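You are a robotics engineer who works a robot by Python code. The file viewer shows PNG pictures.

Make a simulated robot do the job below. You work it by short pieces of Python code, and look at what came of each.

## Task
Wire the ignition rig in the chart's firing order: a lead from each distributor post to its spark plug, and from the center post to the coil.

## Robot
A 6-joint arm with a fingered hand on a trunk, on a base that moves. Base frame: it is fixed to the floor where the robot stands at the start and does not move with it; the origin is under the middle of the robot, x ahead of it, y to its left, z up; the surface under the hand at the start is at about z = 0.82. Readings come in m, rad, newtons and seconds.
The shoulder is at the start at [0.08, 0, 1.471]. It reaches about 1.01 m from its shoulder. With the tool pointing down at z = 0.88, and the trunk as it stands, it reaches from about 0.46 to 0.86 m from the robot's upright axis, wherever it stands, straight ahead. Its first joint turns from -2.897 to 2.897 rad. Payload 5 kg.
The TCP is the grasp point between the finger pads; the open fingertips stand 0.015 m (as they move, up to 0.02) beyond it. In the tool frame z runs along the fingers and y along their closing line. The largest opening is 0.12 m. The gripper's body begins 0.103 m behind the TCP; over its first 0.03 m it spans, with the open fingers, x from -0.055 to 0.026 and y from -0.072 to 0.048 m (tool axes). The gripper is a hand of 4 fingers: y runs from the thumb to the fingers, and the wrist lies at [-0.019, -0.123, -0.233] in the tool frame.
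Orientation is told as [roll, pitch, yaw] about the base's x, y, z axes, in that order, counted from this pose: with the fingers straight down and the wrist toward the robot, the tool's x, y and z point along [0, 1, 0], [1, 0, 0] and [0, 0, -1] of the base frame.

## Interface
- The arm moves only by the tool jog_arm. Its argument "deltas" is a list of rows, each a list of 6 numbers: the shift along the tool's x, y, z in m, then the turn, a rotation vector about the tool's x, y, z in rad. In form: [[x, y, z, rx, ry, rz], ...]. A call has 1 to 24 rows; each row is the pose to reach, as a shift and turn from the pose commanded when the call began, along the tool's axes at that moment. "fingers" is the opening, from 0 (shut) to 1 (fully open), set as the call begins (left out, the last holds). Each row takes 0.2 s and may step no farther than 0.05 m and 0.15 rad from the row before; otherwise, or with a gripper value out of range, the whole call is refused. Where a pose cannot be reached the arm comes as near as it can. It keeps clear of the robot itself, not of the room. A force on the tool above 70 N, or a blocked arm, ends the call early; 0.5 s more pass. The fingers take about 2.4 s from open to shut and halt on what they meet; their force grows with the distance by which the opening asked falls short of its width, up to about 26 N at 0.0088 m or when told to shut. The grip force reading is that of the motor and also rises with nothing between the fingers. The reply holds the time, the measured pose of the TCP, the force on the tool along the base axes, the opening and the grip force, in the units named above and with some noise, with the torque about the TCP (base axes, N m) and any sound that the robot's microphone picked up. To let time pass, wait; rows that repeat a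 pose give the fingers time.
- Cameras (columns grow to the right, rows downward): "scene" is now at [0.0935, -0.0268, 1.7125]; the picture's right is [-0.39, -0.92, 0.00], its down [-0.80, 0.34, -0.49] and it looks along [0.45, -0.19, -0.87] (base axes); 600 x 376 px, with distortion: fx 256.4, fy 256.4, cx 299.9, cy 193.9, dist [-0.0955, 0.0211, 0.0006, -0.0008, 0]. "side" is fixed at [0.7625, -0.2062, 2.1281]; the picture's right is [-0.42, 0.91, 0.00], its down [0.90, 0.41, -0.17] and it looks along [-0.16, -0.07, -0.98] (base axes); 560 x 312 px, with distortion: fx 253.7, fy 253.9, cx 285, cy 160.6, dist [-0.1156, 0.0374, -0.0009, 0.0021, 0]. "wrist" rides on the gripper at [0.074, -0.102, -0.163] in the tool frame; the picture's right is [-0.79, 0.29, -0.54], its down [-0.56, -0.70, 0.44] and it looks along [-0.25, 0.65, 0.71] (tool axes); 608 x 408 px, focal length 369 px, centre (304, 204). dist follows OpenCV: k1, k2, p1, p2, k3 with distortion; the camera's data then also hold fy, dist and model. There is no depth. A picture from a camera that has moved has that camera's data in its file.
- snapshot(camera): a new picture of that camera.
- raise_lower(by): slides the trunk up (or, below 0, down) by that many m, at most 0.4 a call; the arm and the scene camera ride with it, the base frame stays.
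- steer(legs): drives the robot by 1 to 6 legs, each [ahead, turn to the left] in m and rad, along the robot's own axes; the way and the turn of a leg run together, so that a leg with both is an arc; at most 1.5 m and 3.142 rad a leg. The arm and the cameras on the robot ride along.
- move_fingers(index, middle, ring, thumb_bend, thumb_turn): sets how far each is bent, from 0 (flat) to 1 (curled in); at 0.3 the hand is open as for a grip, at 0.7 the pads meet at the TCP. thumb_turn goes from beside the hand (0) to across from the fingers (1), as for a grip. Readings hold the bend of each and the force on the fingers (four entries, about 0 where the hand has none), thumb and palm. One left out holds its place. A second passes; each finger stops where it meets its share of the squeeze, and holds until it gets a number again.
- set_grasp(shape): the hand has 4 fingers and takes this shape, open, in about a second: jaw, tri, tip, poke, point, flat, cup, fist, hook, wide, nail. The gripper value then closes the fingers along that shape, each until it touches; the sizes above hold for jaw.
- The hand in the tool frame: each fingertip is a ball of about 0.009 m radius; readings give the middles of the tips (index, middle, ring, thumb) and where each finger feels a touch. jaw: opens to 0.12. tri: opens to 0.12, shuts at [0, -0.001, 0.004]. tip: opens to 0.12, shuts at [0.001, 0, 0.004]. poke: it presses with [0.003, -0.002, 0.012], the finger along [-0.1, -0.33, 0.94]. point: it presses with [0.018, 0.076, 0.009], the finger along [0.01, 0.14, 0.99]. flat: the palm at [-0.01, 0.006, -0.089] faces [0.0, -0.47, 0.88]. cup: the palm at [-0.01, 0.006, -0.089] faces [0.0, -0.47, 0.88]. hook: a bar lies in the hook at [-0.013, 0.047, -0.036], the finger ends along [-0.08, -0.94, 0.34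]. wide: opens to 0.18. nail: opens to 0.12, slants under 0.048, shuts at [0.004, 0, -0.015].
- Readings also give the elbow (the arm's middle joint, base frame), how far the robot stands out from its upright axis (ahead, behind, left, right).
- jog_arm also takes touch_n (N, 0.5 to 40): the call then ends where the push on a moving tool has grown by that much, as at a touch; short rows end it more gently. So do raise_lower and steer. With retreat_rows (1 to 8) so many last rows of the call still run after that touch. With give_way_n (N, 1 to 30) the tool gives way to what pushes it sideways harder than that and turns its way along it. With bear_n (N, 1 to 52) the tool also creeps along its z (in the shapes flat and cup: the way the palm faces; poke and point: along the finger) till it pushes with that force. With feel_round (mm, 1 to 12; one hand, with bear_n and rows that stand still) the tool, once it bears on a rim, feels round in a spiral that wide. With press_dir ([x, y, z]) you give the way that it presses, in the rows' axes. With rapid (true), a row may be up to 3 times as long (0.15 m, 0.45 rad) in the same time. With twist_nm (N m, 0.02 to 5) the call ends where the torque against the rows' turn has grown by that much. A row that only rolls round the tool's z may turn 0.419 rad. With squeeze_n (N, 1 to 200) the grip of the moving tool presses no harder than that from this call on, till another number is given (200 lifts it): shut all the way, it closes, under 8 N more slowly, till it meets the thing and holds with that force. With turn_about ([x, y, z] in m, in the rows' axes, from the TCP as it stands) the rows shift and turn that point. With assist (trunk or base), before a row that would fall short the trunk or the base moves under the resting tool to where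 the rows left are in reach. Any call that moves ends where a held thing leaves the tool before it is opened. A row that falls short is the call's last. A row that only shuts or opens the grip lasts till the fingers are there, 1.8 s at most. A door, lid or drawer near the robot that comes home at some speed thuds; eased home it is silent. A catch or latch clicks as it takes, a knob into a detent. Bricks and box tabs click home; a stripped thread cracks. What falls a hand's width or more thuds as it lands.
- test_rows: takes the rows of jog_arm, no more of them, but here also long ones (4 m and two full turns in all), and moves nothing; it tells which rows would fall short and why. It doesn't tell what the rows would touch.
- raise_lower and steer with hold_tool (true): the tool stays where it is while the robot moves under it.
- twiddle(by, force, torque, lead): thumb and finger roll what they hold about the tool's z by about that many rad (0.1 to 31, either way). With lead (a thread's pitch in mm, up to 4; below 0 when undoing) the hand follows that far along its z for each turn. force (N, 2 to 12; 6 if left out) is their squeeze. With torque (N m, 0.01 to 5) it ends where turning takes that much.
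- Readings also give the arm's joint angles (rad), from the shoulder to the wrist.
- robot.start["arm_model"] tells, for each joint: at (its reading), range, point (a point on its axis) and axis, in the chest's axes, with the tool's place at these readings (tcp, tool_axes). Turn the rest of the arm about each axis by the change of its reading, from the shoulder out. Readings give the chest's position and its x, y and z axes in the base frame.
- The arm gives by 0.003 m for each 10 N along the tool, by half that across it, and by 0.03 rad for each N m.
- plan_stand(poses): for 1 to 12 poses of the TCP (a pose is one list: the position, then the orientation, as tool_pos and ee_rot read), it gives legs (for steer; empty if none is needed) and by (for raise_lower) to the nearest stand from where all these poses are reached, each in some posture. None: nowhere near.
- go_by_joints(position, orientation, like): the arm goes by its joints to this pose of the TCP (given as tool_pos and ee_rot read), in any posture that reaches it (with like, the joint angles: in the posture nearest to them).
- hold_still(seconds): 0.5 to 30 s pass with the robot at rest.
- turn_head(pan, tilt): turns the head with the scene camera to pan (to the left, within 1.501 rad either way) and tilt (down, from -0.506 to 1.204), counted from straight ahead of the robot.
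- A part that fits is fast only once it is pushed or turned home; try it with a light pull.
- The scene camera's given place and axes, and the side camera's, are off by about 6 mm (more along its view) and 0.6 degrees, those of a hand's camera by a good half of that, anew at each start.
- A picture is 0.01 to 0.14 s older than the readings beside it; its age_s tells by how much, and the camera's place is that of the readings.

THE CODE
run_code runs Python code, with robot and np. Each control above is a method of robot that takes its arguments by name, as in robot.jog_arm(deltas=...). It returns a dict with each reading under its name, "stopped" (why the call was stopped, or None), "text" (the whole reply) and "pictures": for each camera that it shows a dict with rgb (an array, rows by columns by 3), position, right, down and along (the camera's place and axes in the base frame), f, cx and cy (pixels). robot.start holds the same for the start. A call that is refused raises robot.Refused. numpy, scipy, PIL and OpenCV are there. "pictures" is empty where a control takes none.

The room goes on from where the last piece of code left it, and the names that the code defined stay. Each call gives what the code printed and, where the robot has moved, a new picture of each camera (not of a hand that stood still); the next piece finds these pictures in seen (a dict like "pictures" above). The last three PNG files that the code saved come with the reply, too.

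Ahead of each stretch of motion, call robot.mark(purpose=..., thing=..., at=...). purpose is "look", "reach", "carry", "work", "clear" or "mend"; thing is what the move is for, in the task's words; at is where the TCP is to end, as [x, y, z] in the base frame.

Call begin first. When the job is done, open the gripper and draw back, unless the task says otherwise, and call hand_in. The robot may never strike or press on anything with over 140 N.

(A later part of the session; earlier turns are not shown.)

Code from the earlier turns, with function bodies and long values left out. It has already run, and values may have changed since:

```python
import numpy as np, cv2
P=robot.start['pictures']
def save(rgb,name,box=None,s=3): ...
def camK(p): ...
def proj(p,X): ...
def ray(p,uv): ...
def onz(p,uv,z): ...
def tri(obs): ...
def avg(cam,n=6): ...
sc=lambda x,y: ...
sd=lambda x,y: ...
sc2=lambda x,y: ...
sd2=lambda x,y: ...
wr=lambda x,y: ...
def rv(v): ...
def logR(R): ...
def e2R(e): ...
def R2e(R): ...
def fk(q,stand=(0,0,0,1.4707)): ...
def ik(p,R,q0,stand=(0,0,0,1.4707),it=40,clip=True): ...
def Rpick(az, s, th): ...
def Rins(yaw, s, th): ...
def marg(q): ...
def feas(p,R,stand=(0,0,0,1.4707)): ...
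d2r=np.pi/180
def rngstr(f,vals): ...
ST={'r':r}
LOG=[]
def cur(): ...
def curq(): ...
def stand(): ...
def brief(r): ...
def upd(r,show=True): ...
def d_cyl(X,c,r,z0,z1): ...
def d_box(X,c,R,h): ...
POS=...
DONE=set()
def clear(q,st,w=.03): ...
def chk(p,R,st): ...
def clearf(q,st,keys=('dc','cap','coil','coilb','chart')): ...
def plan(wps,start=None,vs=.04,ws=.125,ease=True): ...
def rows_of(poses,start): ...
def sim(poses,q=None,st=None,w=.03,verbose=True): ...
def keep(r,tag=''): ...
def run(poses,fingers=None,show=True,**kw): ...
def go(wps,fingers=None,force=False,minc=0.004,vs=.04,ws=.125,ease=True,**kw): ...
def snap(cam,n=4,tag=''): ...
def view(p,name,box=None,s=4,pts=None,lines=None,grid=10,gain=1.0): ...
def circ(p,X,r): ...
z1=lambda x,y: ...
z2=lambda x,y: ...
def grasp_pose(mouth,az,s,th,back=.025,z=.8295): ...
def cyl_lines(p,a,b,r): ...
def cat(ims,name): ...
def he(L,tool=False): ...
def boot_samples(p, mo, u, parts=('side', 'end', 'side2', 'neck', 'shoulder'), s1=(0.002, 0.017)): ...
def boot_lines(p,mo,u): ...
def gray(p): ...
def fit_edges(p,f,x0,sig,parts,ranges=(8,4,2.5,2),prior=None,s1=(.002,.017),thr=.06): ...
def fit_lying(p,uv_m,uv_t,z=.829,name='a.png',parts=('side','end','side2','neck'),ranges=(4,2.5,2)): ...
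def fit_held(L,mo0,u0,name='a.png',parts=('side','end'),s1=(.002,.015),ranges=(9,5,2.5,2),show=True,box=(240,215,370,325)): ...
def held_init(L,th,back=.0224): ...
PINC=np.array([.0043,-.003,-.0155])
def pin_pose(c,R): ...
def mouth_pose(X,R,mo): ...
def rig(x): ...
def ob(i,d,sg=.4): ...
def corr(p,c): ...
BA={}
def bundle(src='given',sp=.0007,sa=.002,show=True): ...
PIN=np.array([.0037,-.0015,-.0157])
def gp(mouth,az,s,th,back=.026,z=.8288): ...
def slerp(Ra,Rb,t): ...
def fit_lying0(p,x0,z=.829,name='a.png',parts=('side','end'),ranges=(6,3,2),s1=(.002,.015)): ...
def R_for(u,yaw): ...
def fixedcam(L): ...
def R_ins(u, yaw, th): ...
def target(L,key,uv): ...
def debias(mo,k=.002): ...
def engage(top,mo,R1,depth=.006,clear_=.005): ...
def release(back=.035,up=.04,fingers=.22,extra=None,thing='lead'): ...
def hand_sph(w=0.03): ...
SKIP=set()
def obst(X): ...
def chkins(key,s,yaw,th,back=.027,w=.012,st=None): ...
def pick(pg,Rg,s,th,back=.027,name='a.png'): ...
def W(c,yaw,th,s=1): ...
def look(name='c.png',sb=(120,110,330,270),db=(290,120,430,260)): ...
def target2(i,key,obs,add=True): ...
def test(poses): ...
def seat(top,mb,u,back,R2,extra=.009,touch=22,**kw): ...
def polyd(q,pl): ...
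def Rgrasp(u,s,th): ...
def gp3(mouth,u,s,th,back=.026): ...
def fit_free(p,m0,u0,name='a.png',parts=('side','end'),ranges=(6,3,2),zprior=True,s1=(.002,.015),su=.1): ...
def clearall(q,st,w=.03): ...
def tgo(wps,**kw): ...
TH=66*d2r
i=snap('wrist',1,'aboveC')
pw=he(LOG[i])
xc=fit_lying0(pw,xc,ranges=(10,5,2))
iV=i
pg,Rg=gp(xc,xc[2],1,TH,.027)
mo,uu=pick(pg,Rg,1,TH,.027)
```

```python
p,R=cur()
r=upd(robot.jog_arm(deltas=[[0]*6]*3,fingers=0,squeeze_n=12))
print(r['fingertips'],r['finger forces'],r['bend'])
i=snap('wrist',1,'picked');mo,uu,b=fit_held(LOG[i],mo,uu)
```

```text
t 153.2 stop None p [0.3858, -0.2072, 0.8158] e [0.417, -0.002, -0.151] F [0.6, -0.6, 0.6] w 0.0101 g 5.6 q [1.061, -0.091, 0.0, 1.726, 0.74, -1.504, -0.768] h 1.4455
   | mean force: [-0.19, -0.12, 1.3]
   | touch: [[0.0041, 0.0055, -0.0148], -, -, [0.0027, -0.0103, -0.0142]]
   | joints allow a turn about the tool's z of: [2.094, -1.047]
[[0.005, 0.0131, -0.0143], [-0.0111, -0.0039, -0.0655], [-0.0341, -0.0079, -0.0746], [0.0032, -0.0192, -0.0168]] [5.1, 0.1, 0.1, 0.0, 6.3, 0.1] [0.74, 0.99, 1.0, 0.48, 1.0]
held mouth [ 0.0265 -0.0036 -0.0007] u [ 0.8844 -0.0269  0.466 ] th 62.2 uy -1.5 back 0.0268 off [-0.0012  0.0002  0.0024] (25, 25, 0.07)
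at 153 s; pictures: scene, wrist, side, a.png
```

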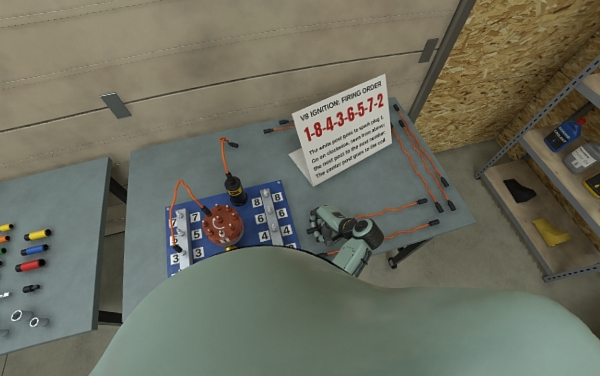

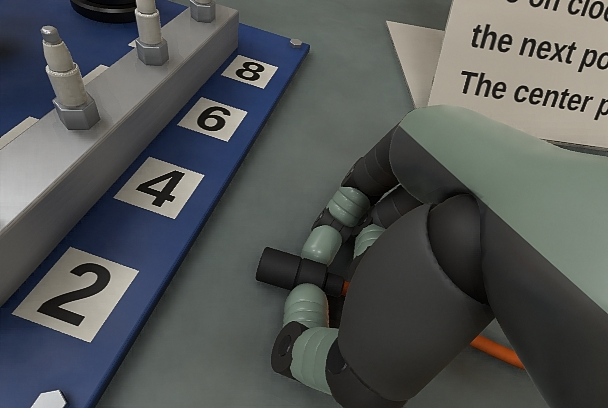

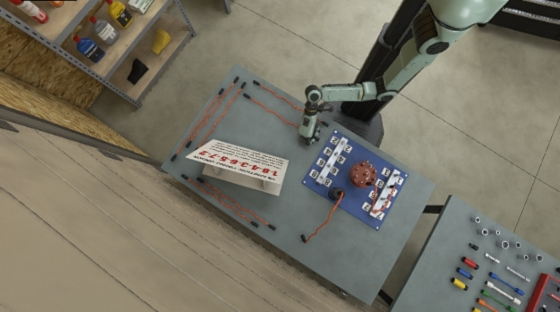

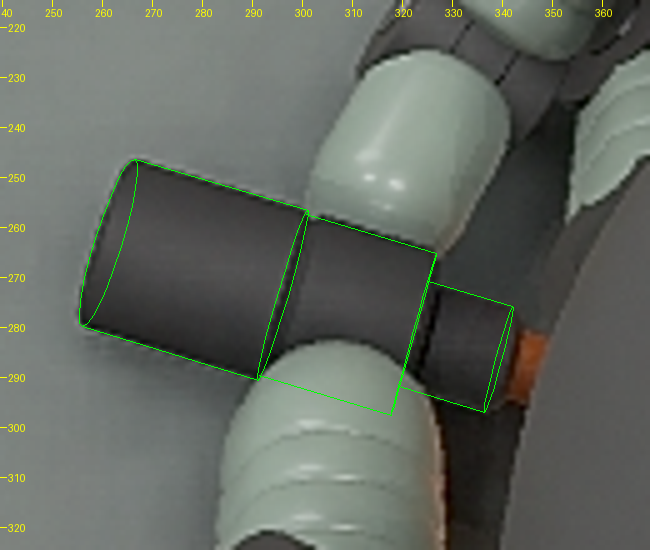

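```python
ob(iV,{'p4':(74.8,117.2),'p6':(150.2,53.7),'p8':(199.5,11.4)});ob(iV,{'s8':(287.7,81)},.8)
p,R=cur();tg=np.array(POS['d6'])
robot.mark(purpose='carry',thing='lead 6 to its distributor post',at=(tg+[0,0,.01]).tolist())
r=tgo([(p+[0,0,.012],R),W((.40,-.205,.885),-2,-18),W((.46,-.17,.96),45,25),W((.51,-.08,1.03),98,58),W((.52,.0,1.06),120,62)],fingers=0,squeeze_n=22,minc=-.002)
print(r['fingertips'],r['finger forces'])
i=snap('wrist',1,'carry');mo,uu,b=fit_held(LOG[i],mo,uu)
look(sb=(170,110,400,280),db=(230,80,420,260))
```

```text
rows 24 bad [] margin 0.1 jump 0.11 clear (0.03, 'table', 'tDist', 0) qend [ 0.52  0.11  1.99  1.31 -1.91 -2.38]
t 158.4 stop None p [0.5324, 0.0103, 1.0556] e [-1.083, -0.001, 2.089] F [0.4, -1.0, -0.7] w 0.0094 g 10.2 q [0.513, 0.103, 0.0, 1.993, 1.307, -1.899, -2.382] h 1.4454
   | touch: [[0.004, 0.006, -0.0152], -, -, [0.0026, -0.0108, -0.0158]]
   | joints allow a turn about the tool's z of: [1.571, -0.349]
[[0.0055, 0.0114, -0.0137], [-0.0114, -0.0032, -0.0686], [-0.0337, -0.0043, -0.0784], [0.0029, -0.0175, -0.0168]] [9.6, 0.0, 0.1, 0.1, 10.0, 0.0]
held mouth [ 0.0328 -0.0056 -0.0097] u [ 0.9383 -0.1141  0.3264] th 70.8 uy -6.5 back 0.0289 off [ 0.0014  0.0007 -0.0039] (10, 25, 0.53)
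at 160 s; pictures: scene, wrist, side, a.png, c.png
```

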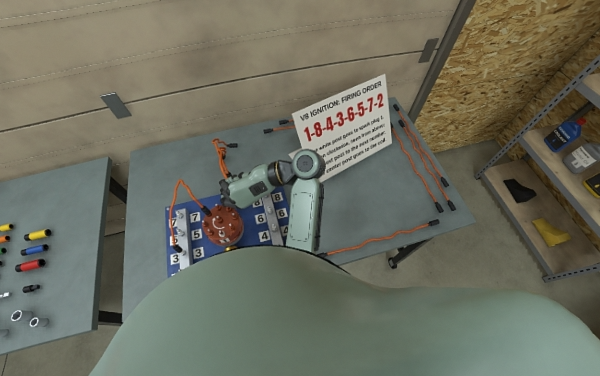

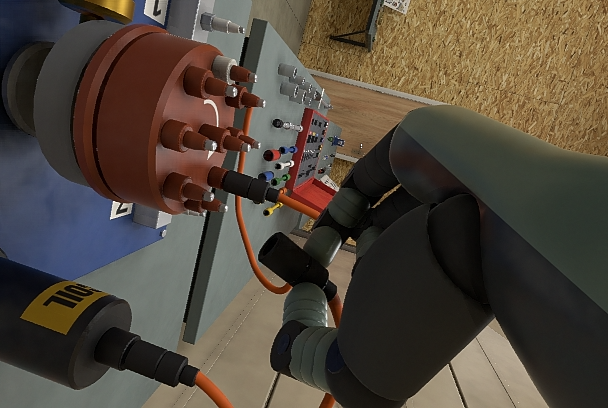

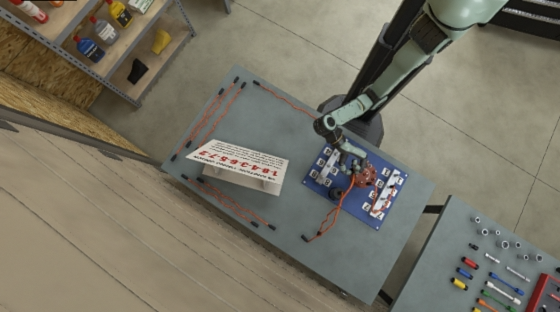

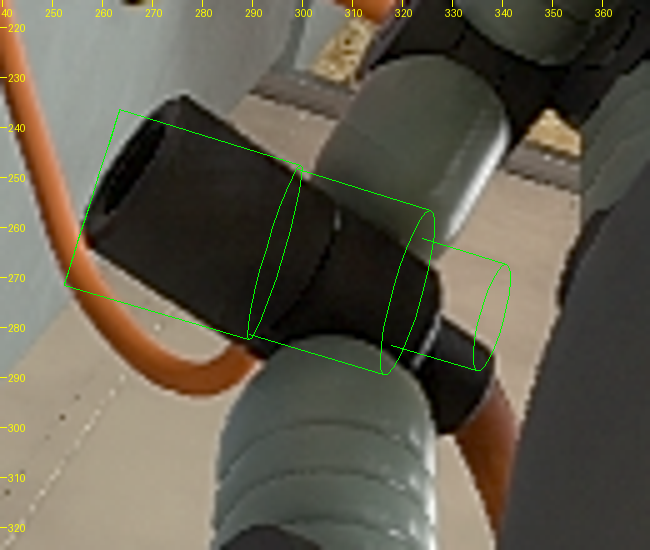

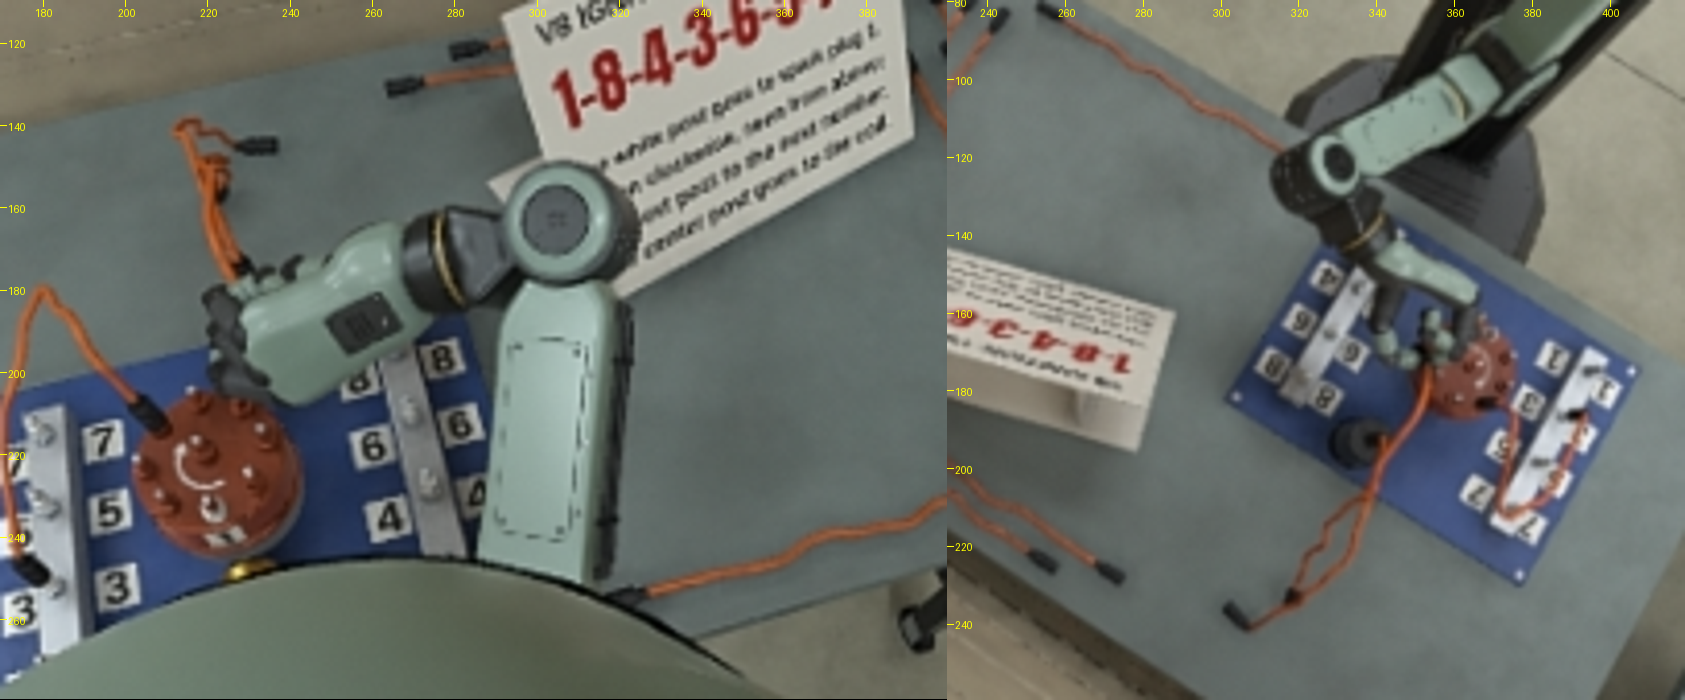

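```python
import inspect
print(cur())
```

```text
(array([0.5324, 0.0103, 1.0556]), array([[-0.4076, -0.4953,  0.7672],
       [-0.2314,  0.8687,  0.438 ],
       [-0.8834,  0.001 , -0.4687]]))
at 160 s; pictures: none, as the robot has not moved
```

```python
i1=snap('scene',2);i2=snap('side',2);i3=snap('wrist',2)
view(LOG[i1]['p'],'a.png',(100,40,420,290),3.5,grid=20)
view(LOG[i2]['p'],'b.png',(200,60,440,300),4.5,grid=20)
view(LOG[i3]['p'],'c.png',(0,0,608,408),2,grid=40)
print(ST if not isinstance(ST,dict) else {k:v for k,v in ST.items() if k not in('text','pictures')})
```

```text
{'r': {'stopped': None, 'text': "t: 158.4\ntool_pos: [0.5324, 0.0103, 1.0556]\nee_rot: [-1.083, -0.001, 2.089]\nwrist_force: [0.4, -1.0, -0.7]\nft_torque: [-0.02, 0.04, -0.06]\ngripper_width: 0.0094\ngrasp_force: 10.2\nshape: nail\nbend: [0.74, 1.0, 1.0, 0.48, 1.0]\nfinger forces: [9.6, 0.0, 0.1, 0.1, 10.0, 0.0]\nfingertips: [[0.0055, 0.0114, -0.0137], [-0.0114, -0.0032, -0.0686], [-0.0337, -0.0043, -0.0784], [0.0029, -0.0175, -0.0168]]\ntouch: [[0.004, 0.006, -0.0152], -, -, [0.0026, -0.0108, -0.0158]]\njoint angles: [0.513, 0.103, 0.0, 1.993, 1.307, -1.899, -2.382]\nelbow: [0.1484, -0.04, 1.0462]\njoints allow a turn about the tool's z of: [1.571, -0.349]\ntrunk travel left (down, up): [-0.725, 0.115]\nrobot x, y, heading: [0.0014, 0.0025, -0.001]\nstands out: [0.555, 0.296, 0.338, 0.338]\nchest position: [-0.0002, 0.0004, 1.4454]\nchest axes: [[1.0, 0.0, 0.0], [0.0, 1.0, 0.0001], [0.0, -0.0001, 1.0]]\nhead pan, tilt: [-0.4, 1.059]", 't': 158.4, 'tool_pos': [0.5324, 0.0103, 1.0556], 'ee_rot': [-1.083, -0.001, 2.089], 'wrist_force': [0.4, -1.0, -0.7], 'ft_torque': [-0.02, 0.04, -0.06], 'gripper_width': 0.0094, 'grasp_force': 10.2, 'shape': 'nail', 'bend': [0.74, 1.0, 1.0, 0.48, 1.0], 'finger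 forces': [9.6, 0.0, 0.1, 0.1, 10.0, 0.0], 'fingertips': [[0.0055, 0.0114, -0.0137], [-0.0114, -0.0032, -0.0686], [-0.0337, -0.0043, -0.0784], [0.0029, -0.0175, -0.0168]], 'touch': [[0.004, 0.006, -0.0152], None, None, [0.0026, -0.0108, -0.0158]], 'joint angles': [0.513, 0.103, 0.0, 1.993, 1.307, -1.899, -2.382], 'elbow': [0.1484, -0.04, 1.0462], "joints allow a turn about the tool's z of": [1.571, -0.349], 'trunk travel left (down, up)': [-0.725, 0.115], 'robot x, y, heading': [0.0014, 0.0025, -0.001], 'stands out': [0.555, 0.296, 0.338, 0.338], 'chest position': [-0.0002, 0.0004, 1.4454], 'chest axes': [[1.0, 0.0, 0.0], [0.0, 1.0, 0.0001], [0.0, -0.0001, 1.0]], 'head pan, tilt': [-0.4, 1.059], 'pictures': {}}}
at 163 s; pictures: a.png, b.png, c.png
```

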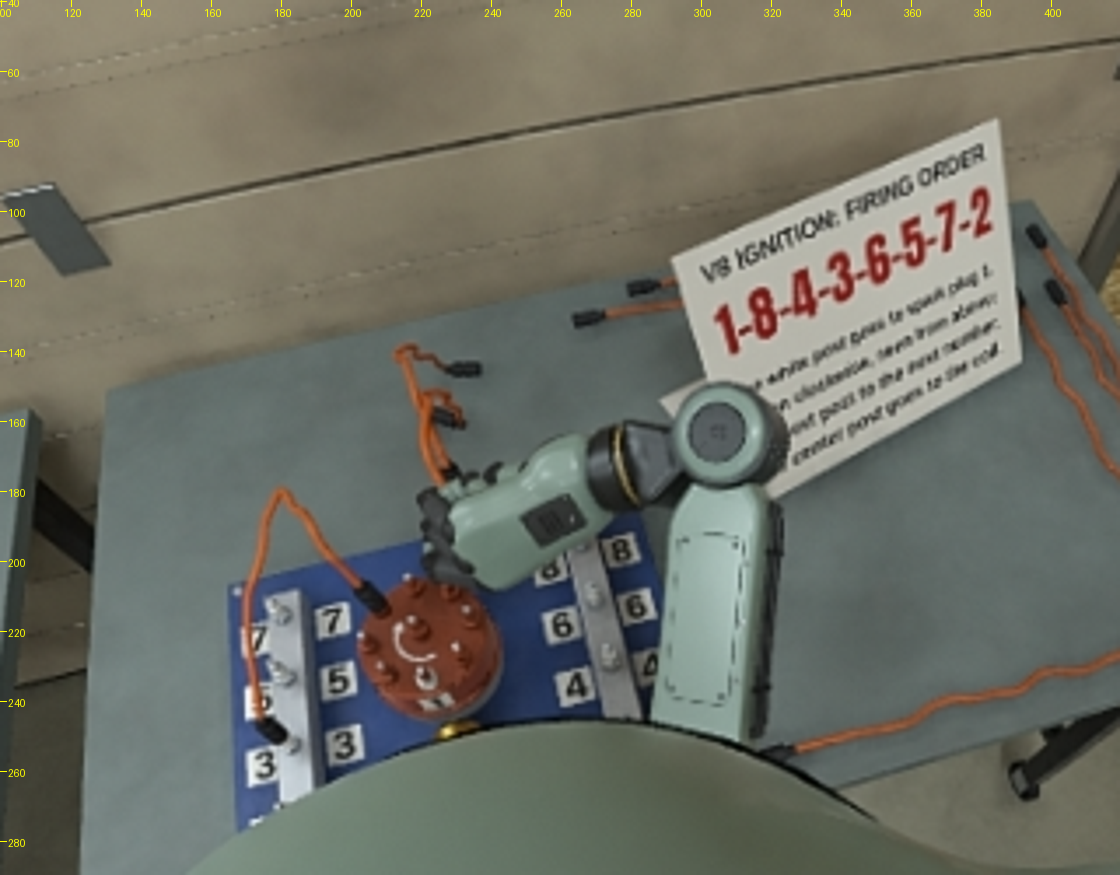

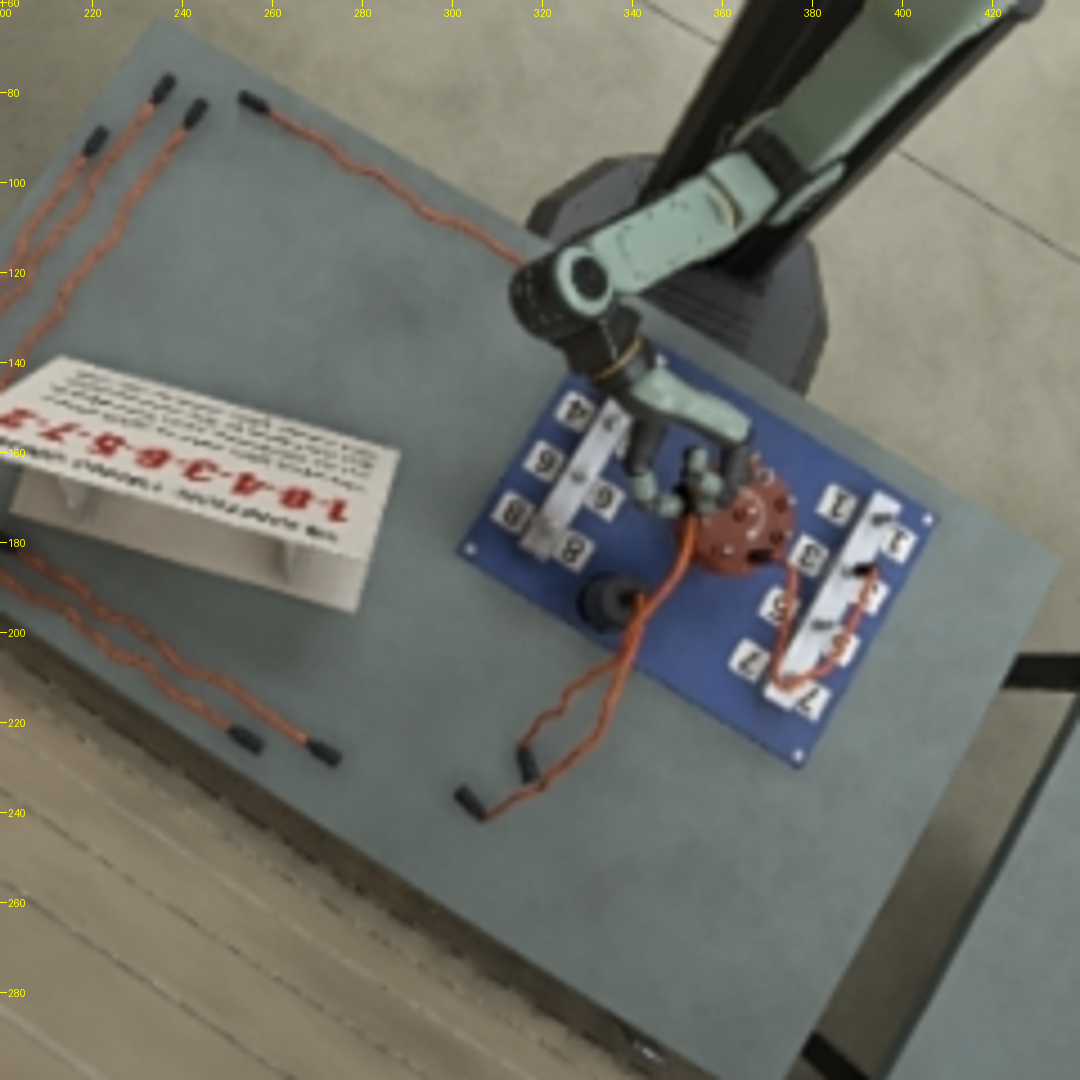

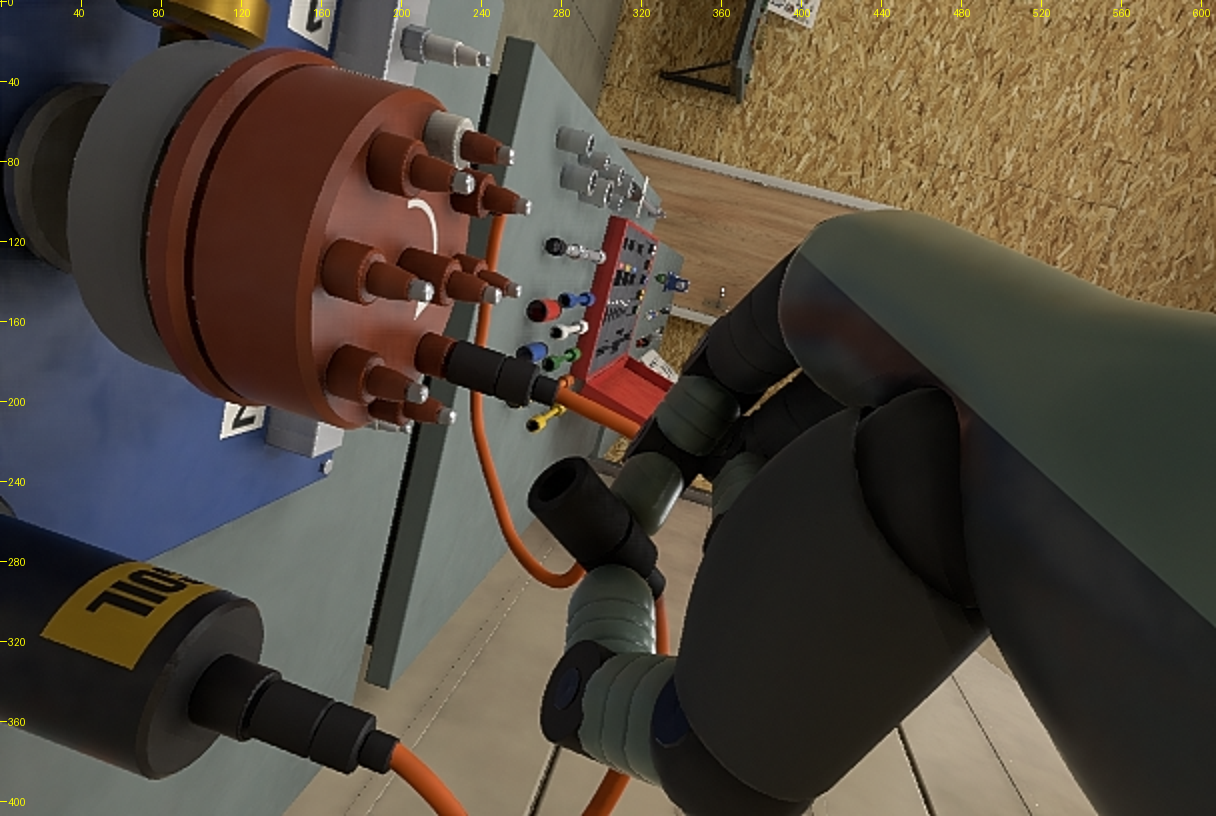

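```python
ims=[]
for th0 in (95,108):
    mo,uu,im=fit_held(LOG[i3],*held_init(LOG[i3],th0*d2r,.027),None)
    ims.append(im)
cat(ims,'a.png')
print(PINC,PIN)
```

```text
held mouth [ 0.0297 -0.0021 -0.0229] u [ 0.9301  0.0173 -0.3668] th 111.5 uy 1.0 back 0.0265 off [0.0008 0.0005 0.0021] (24, 25, 0.32)
held mouth [ 0.0297 -0.0022 -0.023 ] u [ 0.9301  0.0142 -0.3671] th 111.5 uy 0.8 back 0.0265 off [0.0008 0.0005 0.002 ] (24, 25, 0.32)
[ 0.0043 -0.003  -0.0155] [ 0.0037 -0.0015 -0.0157]
at 163 s; pictures: a.png
```

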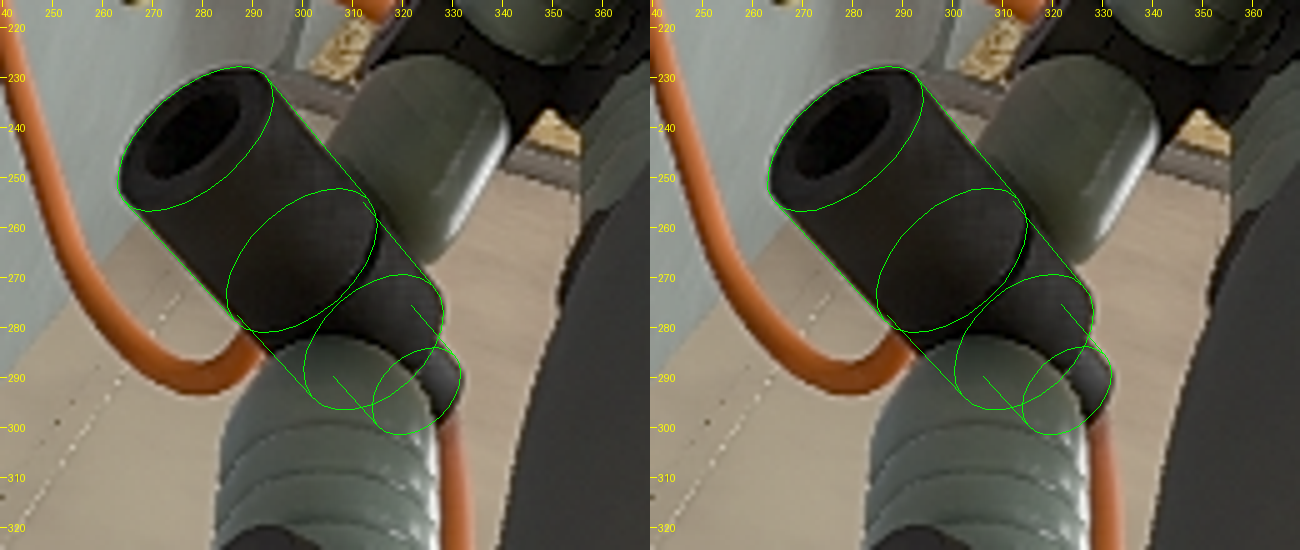

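```python
_obst0=obst
def obst(X):
    o=_obst0(X)
    for k in DONE:
        if k in SKIP: continue
        p=POS[k];o[k]=np.minimum(d_cyl(X,p,.009,.82,p[2]+.016),np.minimum(d_cyl(X,p,.006,.82,p[2]+.025),d_cyl(X,p,.005,.82,p[2]+.06)))
    return o
def Rroll(yaw,th,roll,s=1):
    R=Rins(yaw*d2r,s,th*d2r);f=np.array([np.cos((yaw-90*s)*d2r),np.sin((yaw-90*s)*d2r),0])
    return rv(f*roll*d2r*s)@R    # + roll lifts the index side
def clr(p,R,st=None,w=.012,q0=None):
    st=st or stand();q=feas(p,R,st)
    if q is None: return None
    P,RR,pts,_=fk(q,st);H=hand_sph(w)
    H=np.vstack([H,[[.0055,.0114,-.0137,.009],[.003,-.0175,-.0168,.009]]])
    X=np.vstack([P+H[:,:3]@RR.T,[pts[4]+(pts[3]-pts[4])*t for t in np.linspace(.15,1,8)],[pts[2]],[pts[2]+(pts[1]-pts[2])*t for t in(.25,.5,.75)]]);rad=np.r_[H[:,3],[.045]*8,.058,[.06]*3]
    o=obst(X);d={k:(round(float((v-rad).min())*1000),int((v-rad).argmin())) for k,v in o.items()}
    return sorted(d.items(),key=lambda kv:kv[1][0])[:3],round(float(marg(q)),2),round(float(q[1]),2)
SKIP.clear();SKIP.add('d6')
top=np.array(POS['d6'])
print(Rroll(129,62,15)[:,1])
for yaw in (130,140,150,160,175):
    print('yaw',yaw,'seat',clr(*pin_pose(top+[0,0,.0265-.017],Rroll(yaw,60,0))))
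    for th in (70,80,88):
        for roll in (0,15,25):
            R=Rroll(yaw,th,roll);b=R@uu
            print('   ',th,roll,'tilt',round(np.arccos(-b[2])/d2r),clr(*mouth_pose(top+[0,0,-.003],R,mo)))
```

```text
[-0.6079  0.7507  0.2588]
yaw 130 seat ([('d3', (4, 22)), ('dc', (6, 0)), ('d8', (21, 1))], 0.14, 0.1)
    70 0 tilt 42 ([('d3', (-6, 18)), ('dc', (17, 20)), ('d4', (21, 20))], 0.22, 0.09)
    70 15 tilt 44 ([('d3', (-1, 0)), ('dc', (24, 20)), ('d7', (32, 10))], 0.2, 0.14)
    70 25 tilt 48 ([('d3', (1, 0)), ('p6', (23, 16)), ('cap', (26, 3))], 0.2, 0.16)
    80 0 tilt 32 ([('d3', (-3, 18)), ('dc', (13, 20)), ('d2', (14, 2))], 0.13, 0.06)
    80 15 tilt 35 ([('d3', (3, 18)), ('p6', (16, 16)), ('dc', (20, 20))], 0.24, 0.1)
    80 25 tilt 40 ([('d3', (5, 0)), ('p6', (10, 16)), ('p4', (16, 16))], 0.24, 0.12)
    88 0 tilt 24 ([('d3', (0, 18)), ('d2', (3, 2)), ('dc', (9, 20))], 0.25, 0.05)
    88 15 tilt 28 ([('p6', (3, 16)), ('d3', (5, 18)), ('d2', (12, 2))], 0.12, 0.07)
    88 25 tilt 34 ([('p4', (4, 16)), ('p6', (4, 16)), ('railR', (8, 16))], 0.21, 0.09)
yaw 140 seat ([('dc', (1, 0)), ('d3', (6, 22)), ('d1', (21, 1))], 0.0, 0.19)
    70 0 tilt 42 ([('d3', (-4, 18)), ('dc', (12, 20)), ('d4', (24, 0))], 0.07, 0.18)
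    70 15 tilt 44 ([('d3', (1, 18)), ('dc', (21, 20)), ('coil', (31, 4))], 0.06, 0.23)
    70 25 tilt 48 ([('d3', (4, 0)), ('p6', (20, 16)), ('coil', (26, 4))], 0.05, 0.27)
    80 0 tilt 32 ([('d3', (-1, 22)), ('dc', (8, 20)), ('d2', (17, 2))], 0.09, 0.16)
    80 15 tilt 35 ([('d3', (4, 18)), ('p6', (12, 16)), ('dc', (18, 20))], 0.09, 0.2)
    80 25 tilt 40 ([('p6', (-3, 16)), ('d3', (8, 18)), ('d7', (23, 10))], 0.09, 0.22)
    88 0 tilt 24 ([('d3', (1, 22)), ('dc', (5, 20)), ('d2', (9, 2))], 0.09, 0.15)
    88 15 tilt 28 ([('p6', (-6, 16)), ('d3', (7, 18)), ('d7', (13, 10))], 0.1, 0.18)
    88 25 tilt 34 ([('p6', (-15, 16)), ('railR', (8, 16)), ('d3', (11, 18))], 0.11, 0.2)
yaw 150 seat None
    70 0 tilt 42 None
    70 15 tilt 44 None
    70 25 tilt 48 None
    80 0 tilt 32 None
    80 15 tilt 35 None
    80 25 tilt 40 None
    88 0 tilt 24 None
    88 15 tilt 28 None
    88 25 tilt 34 None
yaw 160 seat None
    70 0 tilt 42 None
    70 15 tilt 44 None
    70 25 tilt 48 None
    80 0 tilt 32 None
    80 15 tilt 35 None
    80 25 tilt 40 None
    88 0 tilt 24 None
    88 15 tilt 28 None
    88 25 tilt 34 None
yaw 175 seat None
    70 0 tilt 42 None
    70 15 tilt 44 None
    70 25 tilt 48 None
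    80 0 tilt 32 None
    80 15 tilt 35 None
    80 25 tilt 40 None
    88 0 tilt 24 None
    88 15 tilt 28 None
    88 25 tilt 34 None
at 163 s; pictures: none, as the robot has not moved
```

```python
a=view(LOG[i1]['p'],None,(200,125,250,185),12,grid=10,gain=1.3);b=view(LOG[i2]['p'],None,(295,170,360,248),720/78,grid=10,gain=1.3);cat([a,b],'a.png')
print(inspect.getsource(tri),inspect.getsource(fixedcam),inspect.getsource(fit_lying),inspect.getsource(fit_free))
```

```text
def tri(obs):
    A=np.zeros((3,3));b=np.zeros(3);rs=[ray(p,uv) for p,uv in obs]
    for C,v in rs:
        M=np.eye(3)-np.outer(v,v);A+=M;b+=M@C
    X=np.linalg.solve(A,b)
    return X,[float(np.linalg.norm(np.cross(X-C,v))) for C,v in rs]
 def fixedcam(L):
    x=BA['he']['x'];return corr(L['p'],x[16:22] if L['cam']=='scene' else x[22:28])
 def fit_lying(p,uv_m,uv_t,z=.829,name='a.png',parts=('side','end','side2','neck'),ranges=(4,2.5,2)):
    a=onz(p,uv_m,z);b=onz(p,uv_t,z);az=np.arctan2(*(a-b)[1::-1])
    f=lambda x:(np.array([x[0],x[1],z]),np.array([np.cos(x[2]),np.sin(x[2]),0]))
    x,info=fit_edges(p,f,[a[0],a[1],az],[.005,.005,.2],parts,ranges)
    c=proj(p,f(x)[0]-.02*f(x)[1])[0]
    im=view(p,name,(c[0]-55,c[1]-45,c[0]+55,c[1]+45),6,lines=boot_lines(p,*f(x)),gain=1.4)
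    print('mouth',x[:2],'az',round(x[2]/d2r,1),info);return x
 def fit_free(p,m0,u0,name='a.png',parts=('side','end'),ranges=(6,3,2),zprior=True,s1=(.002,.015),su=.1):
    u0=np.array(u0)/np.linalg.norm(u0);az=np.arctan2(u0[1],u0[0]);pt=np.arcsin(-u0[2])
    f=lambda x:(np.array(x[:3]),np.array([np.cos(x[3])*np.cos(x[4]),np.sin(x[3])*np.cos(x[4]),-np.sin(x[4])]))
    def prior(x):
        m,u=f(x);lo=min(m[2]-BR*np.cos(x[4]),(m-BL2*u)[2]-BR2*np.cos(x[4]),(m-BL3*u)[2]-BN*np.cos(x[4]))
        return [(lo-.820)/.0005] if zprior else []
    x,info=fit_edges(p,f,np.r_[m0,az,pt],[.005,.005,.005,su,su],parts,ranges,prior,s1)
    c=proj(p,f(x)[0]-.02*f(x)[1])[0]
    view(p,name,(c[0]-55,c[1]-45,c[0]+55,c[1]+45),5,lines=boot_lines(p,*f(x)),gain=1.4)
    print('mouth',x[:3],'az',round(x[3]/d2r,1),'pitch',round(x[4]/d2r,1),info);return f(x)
at 163 s; pictures: a.png
```

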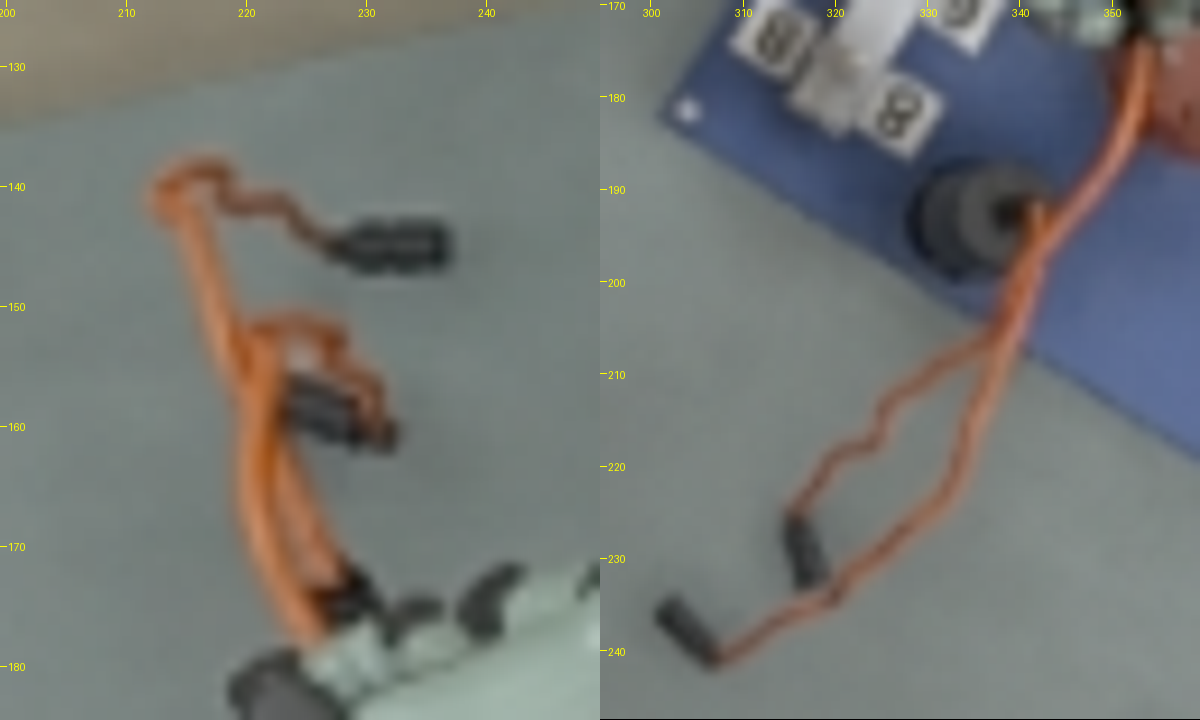

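```python
S,D=fixedcam(LOG[i1]),fixedcam(LOG[i2])
for n,a,b in [('C neck',(231.8,160.5),(315.6,225.3)),('C mouth',(223,157),(317.3,233)),('B neck',(227.5,145),(307,241)),('B mouth',(237,145),(301.5,235)),('C k1',(227.5,152.5),(325,215)),('C k2',(221,152.5),(337,206.5)),('B k1',(213,140.5),(332.5,223)),('B k2',(218,139),(320,234))]:
    print(n,*tri([(S,a),(D,b)]))
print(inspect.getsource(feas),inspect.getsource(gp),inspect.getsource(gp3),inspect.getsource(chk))
print(robot.start['arm_model'])
```

```text
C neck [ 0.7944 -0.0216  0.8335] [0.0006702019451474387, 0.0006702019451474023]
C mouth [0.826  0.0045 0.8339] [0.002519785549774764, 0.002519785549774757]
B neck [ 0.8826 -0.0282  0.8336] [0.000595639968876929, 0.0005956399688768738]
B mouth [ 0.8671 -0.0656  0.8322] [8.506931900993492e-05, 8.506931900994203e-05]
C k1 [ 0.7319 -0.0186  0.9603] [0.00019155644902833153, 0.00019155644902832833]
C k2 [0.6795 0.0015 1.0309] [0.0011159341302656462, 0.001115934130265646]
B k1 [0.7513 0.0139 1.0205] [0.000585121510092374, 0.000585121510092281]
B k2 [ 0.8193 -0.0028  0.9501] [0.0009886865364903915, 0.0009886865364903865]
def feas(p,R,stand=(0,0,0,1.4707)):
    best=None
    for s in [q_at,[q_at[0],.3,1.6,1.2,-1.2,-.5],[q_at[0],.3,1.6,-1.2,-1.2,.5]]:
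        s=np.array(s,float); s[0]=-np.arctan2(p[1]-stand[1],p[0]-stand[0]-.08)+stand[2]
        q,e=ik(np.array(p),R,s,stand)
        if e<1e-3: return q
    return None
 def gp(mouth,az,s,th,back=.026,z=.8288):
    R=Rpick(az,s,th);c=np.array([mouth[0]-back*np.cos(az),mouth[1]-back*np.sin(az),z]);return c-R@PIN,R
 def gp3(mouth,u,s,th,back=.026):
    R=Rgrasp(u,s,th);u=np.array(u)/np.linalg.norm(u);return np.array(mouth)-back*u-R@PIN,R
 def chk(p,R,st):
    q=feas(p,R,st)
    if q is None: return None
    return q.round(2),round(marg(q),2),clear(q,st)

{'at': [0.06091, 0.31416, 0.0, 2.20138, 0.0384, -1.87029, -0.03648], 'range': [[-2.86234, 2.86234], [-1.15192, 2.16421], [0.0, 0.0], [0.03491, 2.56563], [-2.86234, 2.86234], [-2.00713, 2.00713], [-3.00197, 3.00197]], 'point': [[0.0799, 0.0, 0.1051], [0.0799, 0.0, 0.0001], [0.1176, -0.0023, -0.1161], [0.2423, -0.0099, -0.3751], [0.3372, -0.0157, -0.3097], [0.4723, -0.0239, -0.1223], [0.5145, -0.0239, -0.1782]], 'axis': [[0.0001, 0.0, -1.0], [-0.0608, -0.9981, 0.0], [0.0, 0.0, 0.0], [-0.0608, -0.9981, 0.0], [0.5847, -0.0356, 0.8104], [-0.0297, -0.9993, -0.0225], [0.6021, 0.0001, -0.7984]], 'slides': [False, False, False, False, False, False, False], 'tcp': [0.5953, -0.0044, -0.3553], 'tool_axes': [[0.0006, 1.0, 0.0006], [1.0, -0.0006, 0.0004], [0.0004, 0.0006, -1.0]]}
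at 163 s; pictures: none, as the robot has not moved
```

```python
top=np.array(POS['d6'])
R1=Rroll(129,80,15)
g=mouth_pose(top+[0,0,.013],R1,mo)
robot.mark(purpose='carry',thing='lead for plug 6: boot onto its distributor post',at=g[0].tolist())
p,R=cur()
mid=((p+g[0])/2+[0,0,.012],slerp(R,R1,.6))
r=tgo([mid,g],fingers=0,squeeze_n=14,vs=.015,ws=.07)
i=snap('wrist',2)
mo,uu,im=fit_held(LOG[i],mo,uu,None)
pw=he(LOG[i]);P=BA['he']['P']
pts={k:proj(pw,P[k])[0] for k in ['d6','d5','d7','dc','d2','d4','d8','d1']}
print({k:v.round(1) for k,v in pts.items()})
view(LOG[i]['p'],'b.png',(0,0,608,408),2,grid=40,pts=pts);im.save('a.png')
look()
```

```text
rows 9 bad [] margin 0.12 jump 0.06 clear (-0.002, 'd3', 'iDist', 8) qend [ 0.41  0.09  1.62  1.62 -1.75 -2.69]
Traceback (most recent call last):
  File "code85", line 7, in <module>
    r=tgo([mid,g],fingers=0,squeeze_n=14,vs=.015,ws=.07)
  File "code75", line 7, in tgo
    return go(wps,**kw)
  File "code8", line 50, in go
    raise RuntimeError('not run')
RuntimeError: not run
at 163 s; pictures: scene, wrist, side
```

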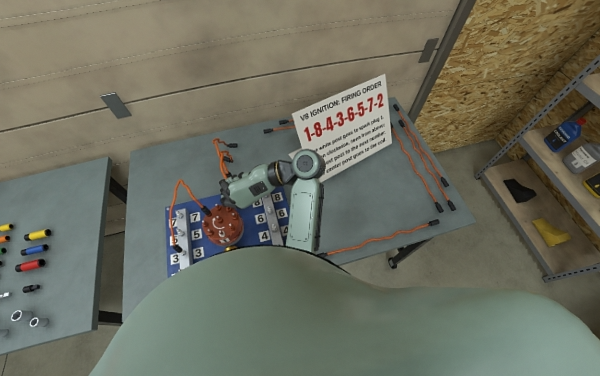

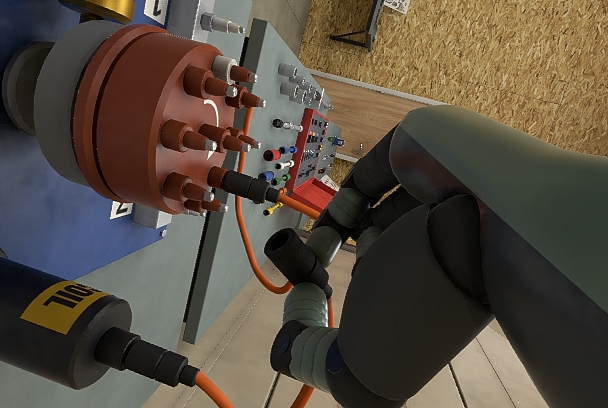

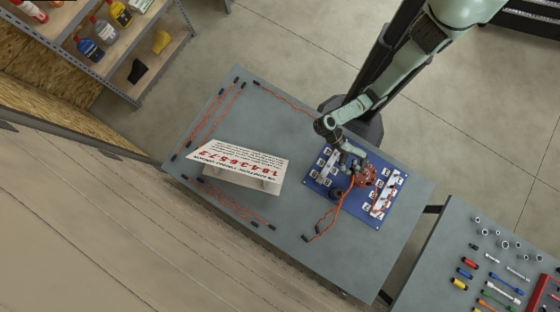

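```python
print(clr(*g))
r=tgo([mid,g],fingers=0,squeeze_n=14,vs=.015,ws=.07,force=True)
def wlook(keys,mo,uu,fit=True,box=(160,140,400,340),s=4,**kw):
    i=snap('wrist',2)
    im=None
    if fit: mo,uu,im=fit_held(LOG[i],mo,uu,None,**kw)
    pw=he(LOG[i]);P=BA['he']['P']
    pts={k:proj(pw,P[k])[0] for k in keys}
    print({k:tuple(v.round(1).tolist()) for k,v in pts.items()})
    a=view(LOG[i]['p'],None,(0,0,608,408),1.5,grid=40,pts=pts)
    b=view(LOG[i]['p'],'b.png',box,s,grid=10,gain=1.3)
    cat([a,im] if im else [a],'a.png')
    return i,mo,uu
i,mo,uu=wlook(['d6','d5','d7','dc','d2','d4','d8','d1'],mo,uu)
look()
```

```text
([('d3', (2, 0)), ('p6', (29, 16)), ('dc', (35, 20))], 0.26, 0.09)
rows 9 bad [] margin 0.12 jump 0.06 clear (-0.002, 'd3', 'iDist', 8) qend [ 0.41  0.09  1.62  1.62 -1.75 -2.69]
t 168.0 stop None p [0.5541, 0.0824, 1.0222] e [-1.395, -0.26, 2.254] F [-0.3, -0.9, -0.7] w 0.0095 g 6.2 q [0.407, 0.087, 0.0, 1.613, 1.616, -1.752, -2.691] h 1.4454
   | touch: [[0.0049, 0.0061, -0.0154], -, -, [0.003, -0.0111, -0.0162]]
   | joints allow a turn about the tool's z of: [1.92, -0.524]
held mouth [ 0.0281 -0.0008 -0.0257] u [ 0.8688  0.056  -0.492 ] th 119.5 uy 3.2 back 0.0258 off [0.0017 0.0005 0.0031] (24, 25, 0.26)
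{'d6': (249.5, 230.6), 'd5': (269.6, 216.0), 'd7': (304.9, 133.1), 'dc': (291.5, 140.7), 'd2': (322.7, 49.8), 'd4': (264.3, 138.3), 'd8': (286.2, 79.8), 'd1': (310.3, 38.6)}
at 170 s; pictures: scene, wrist, side, b.png, a.png, c.png
```

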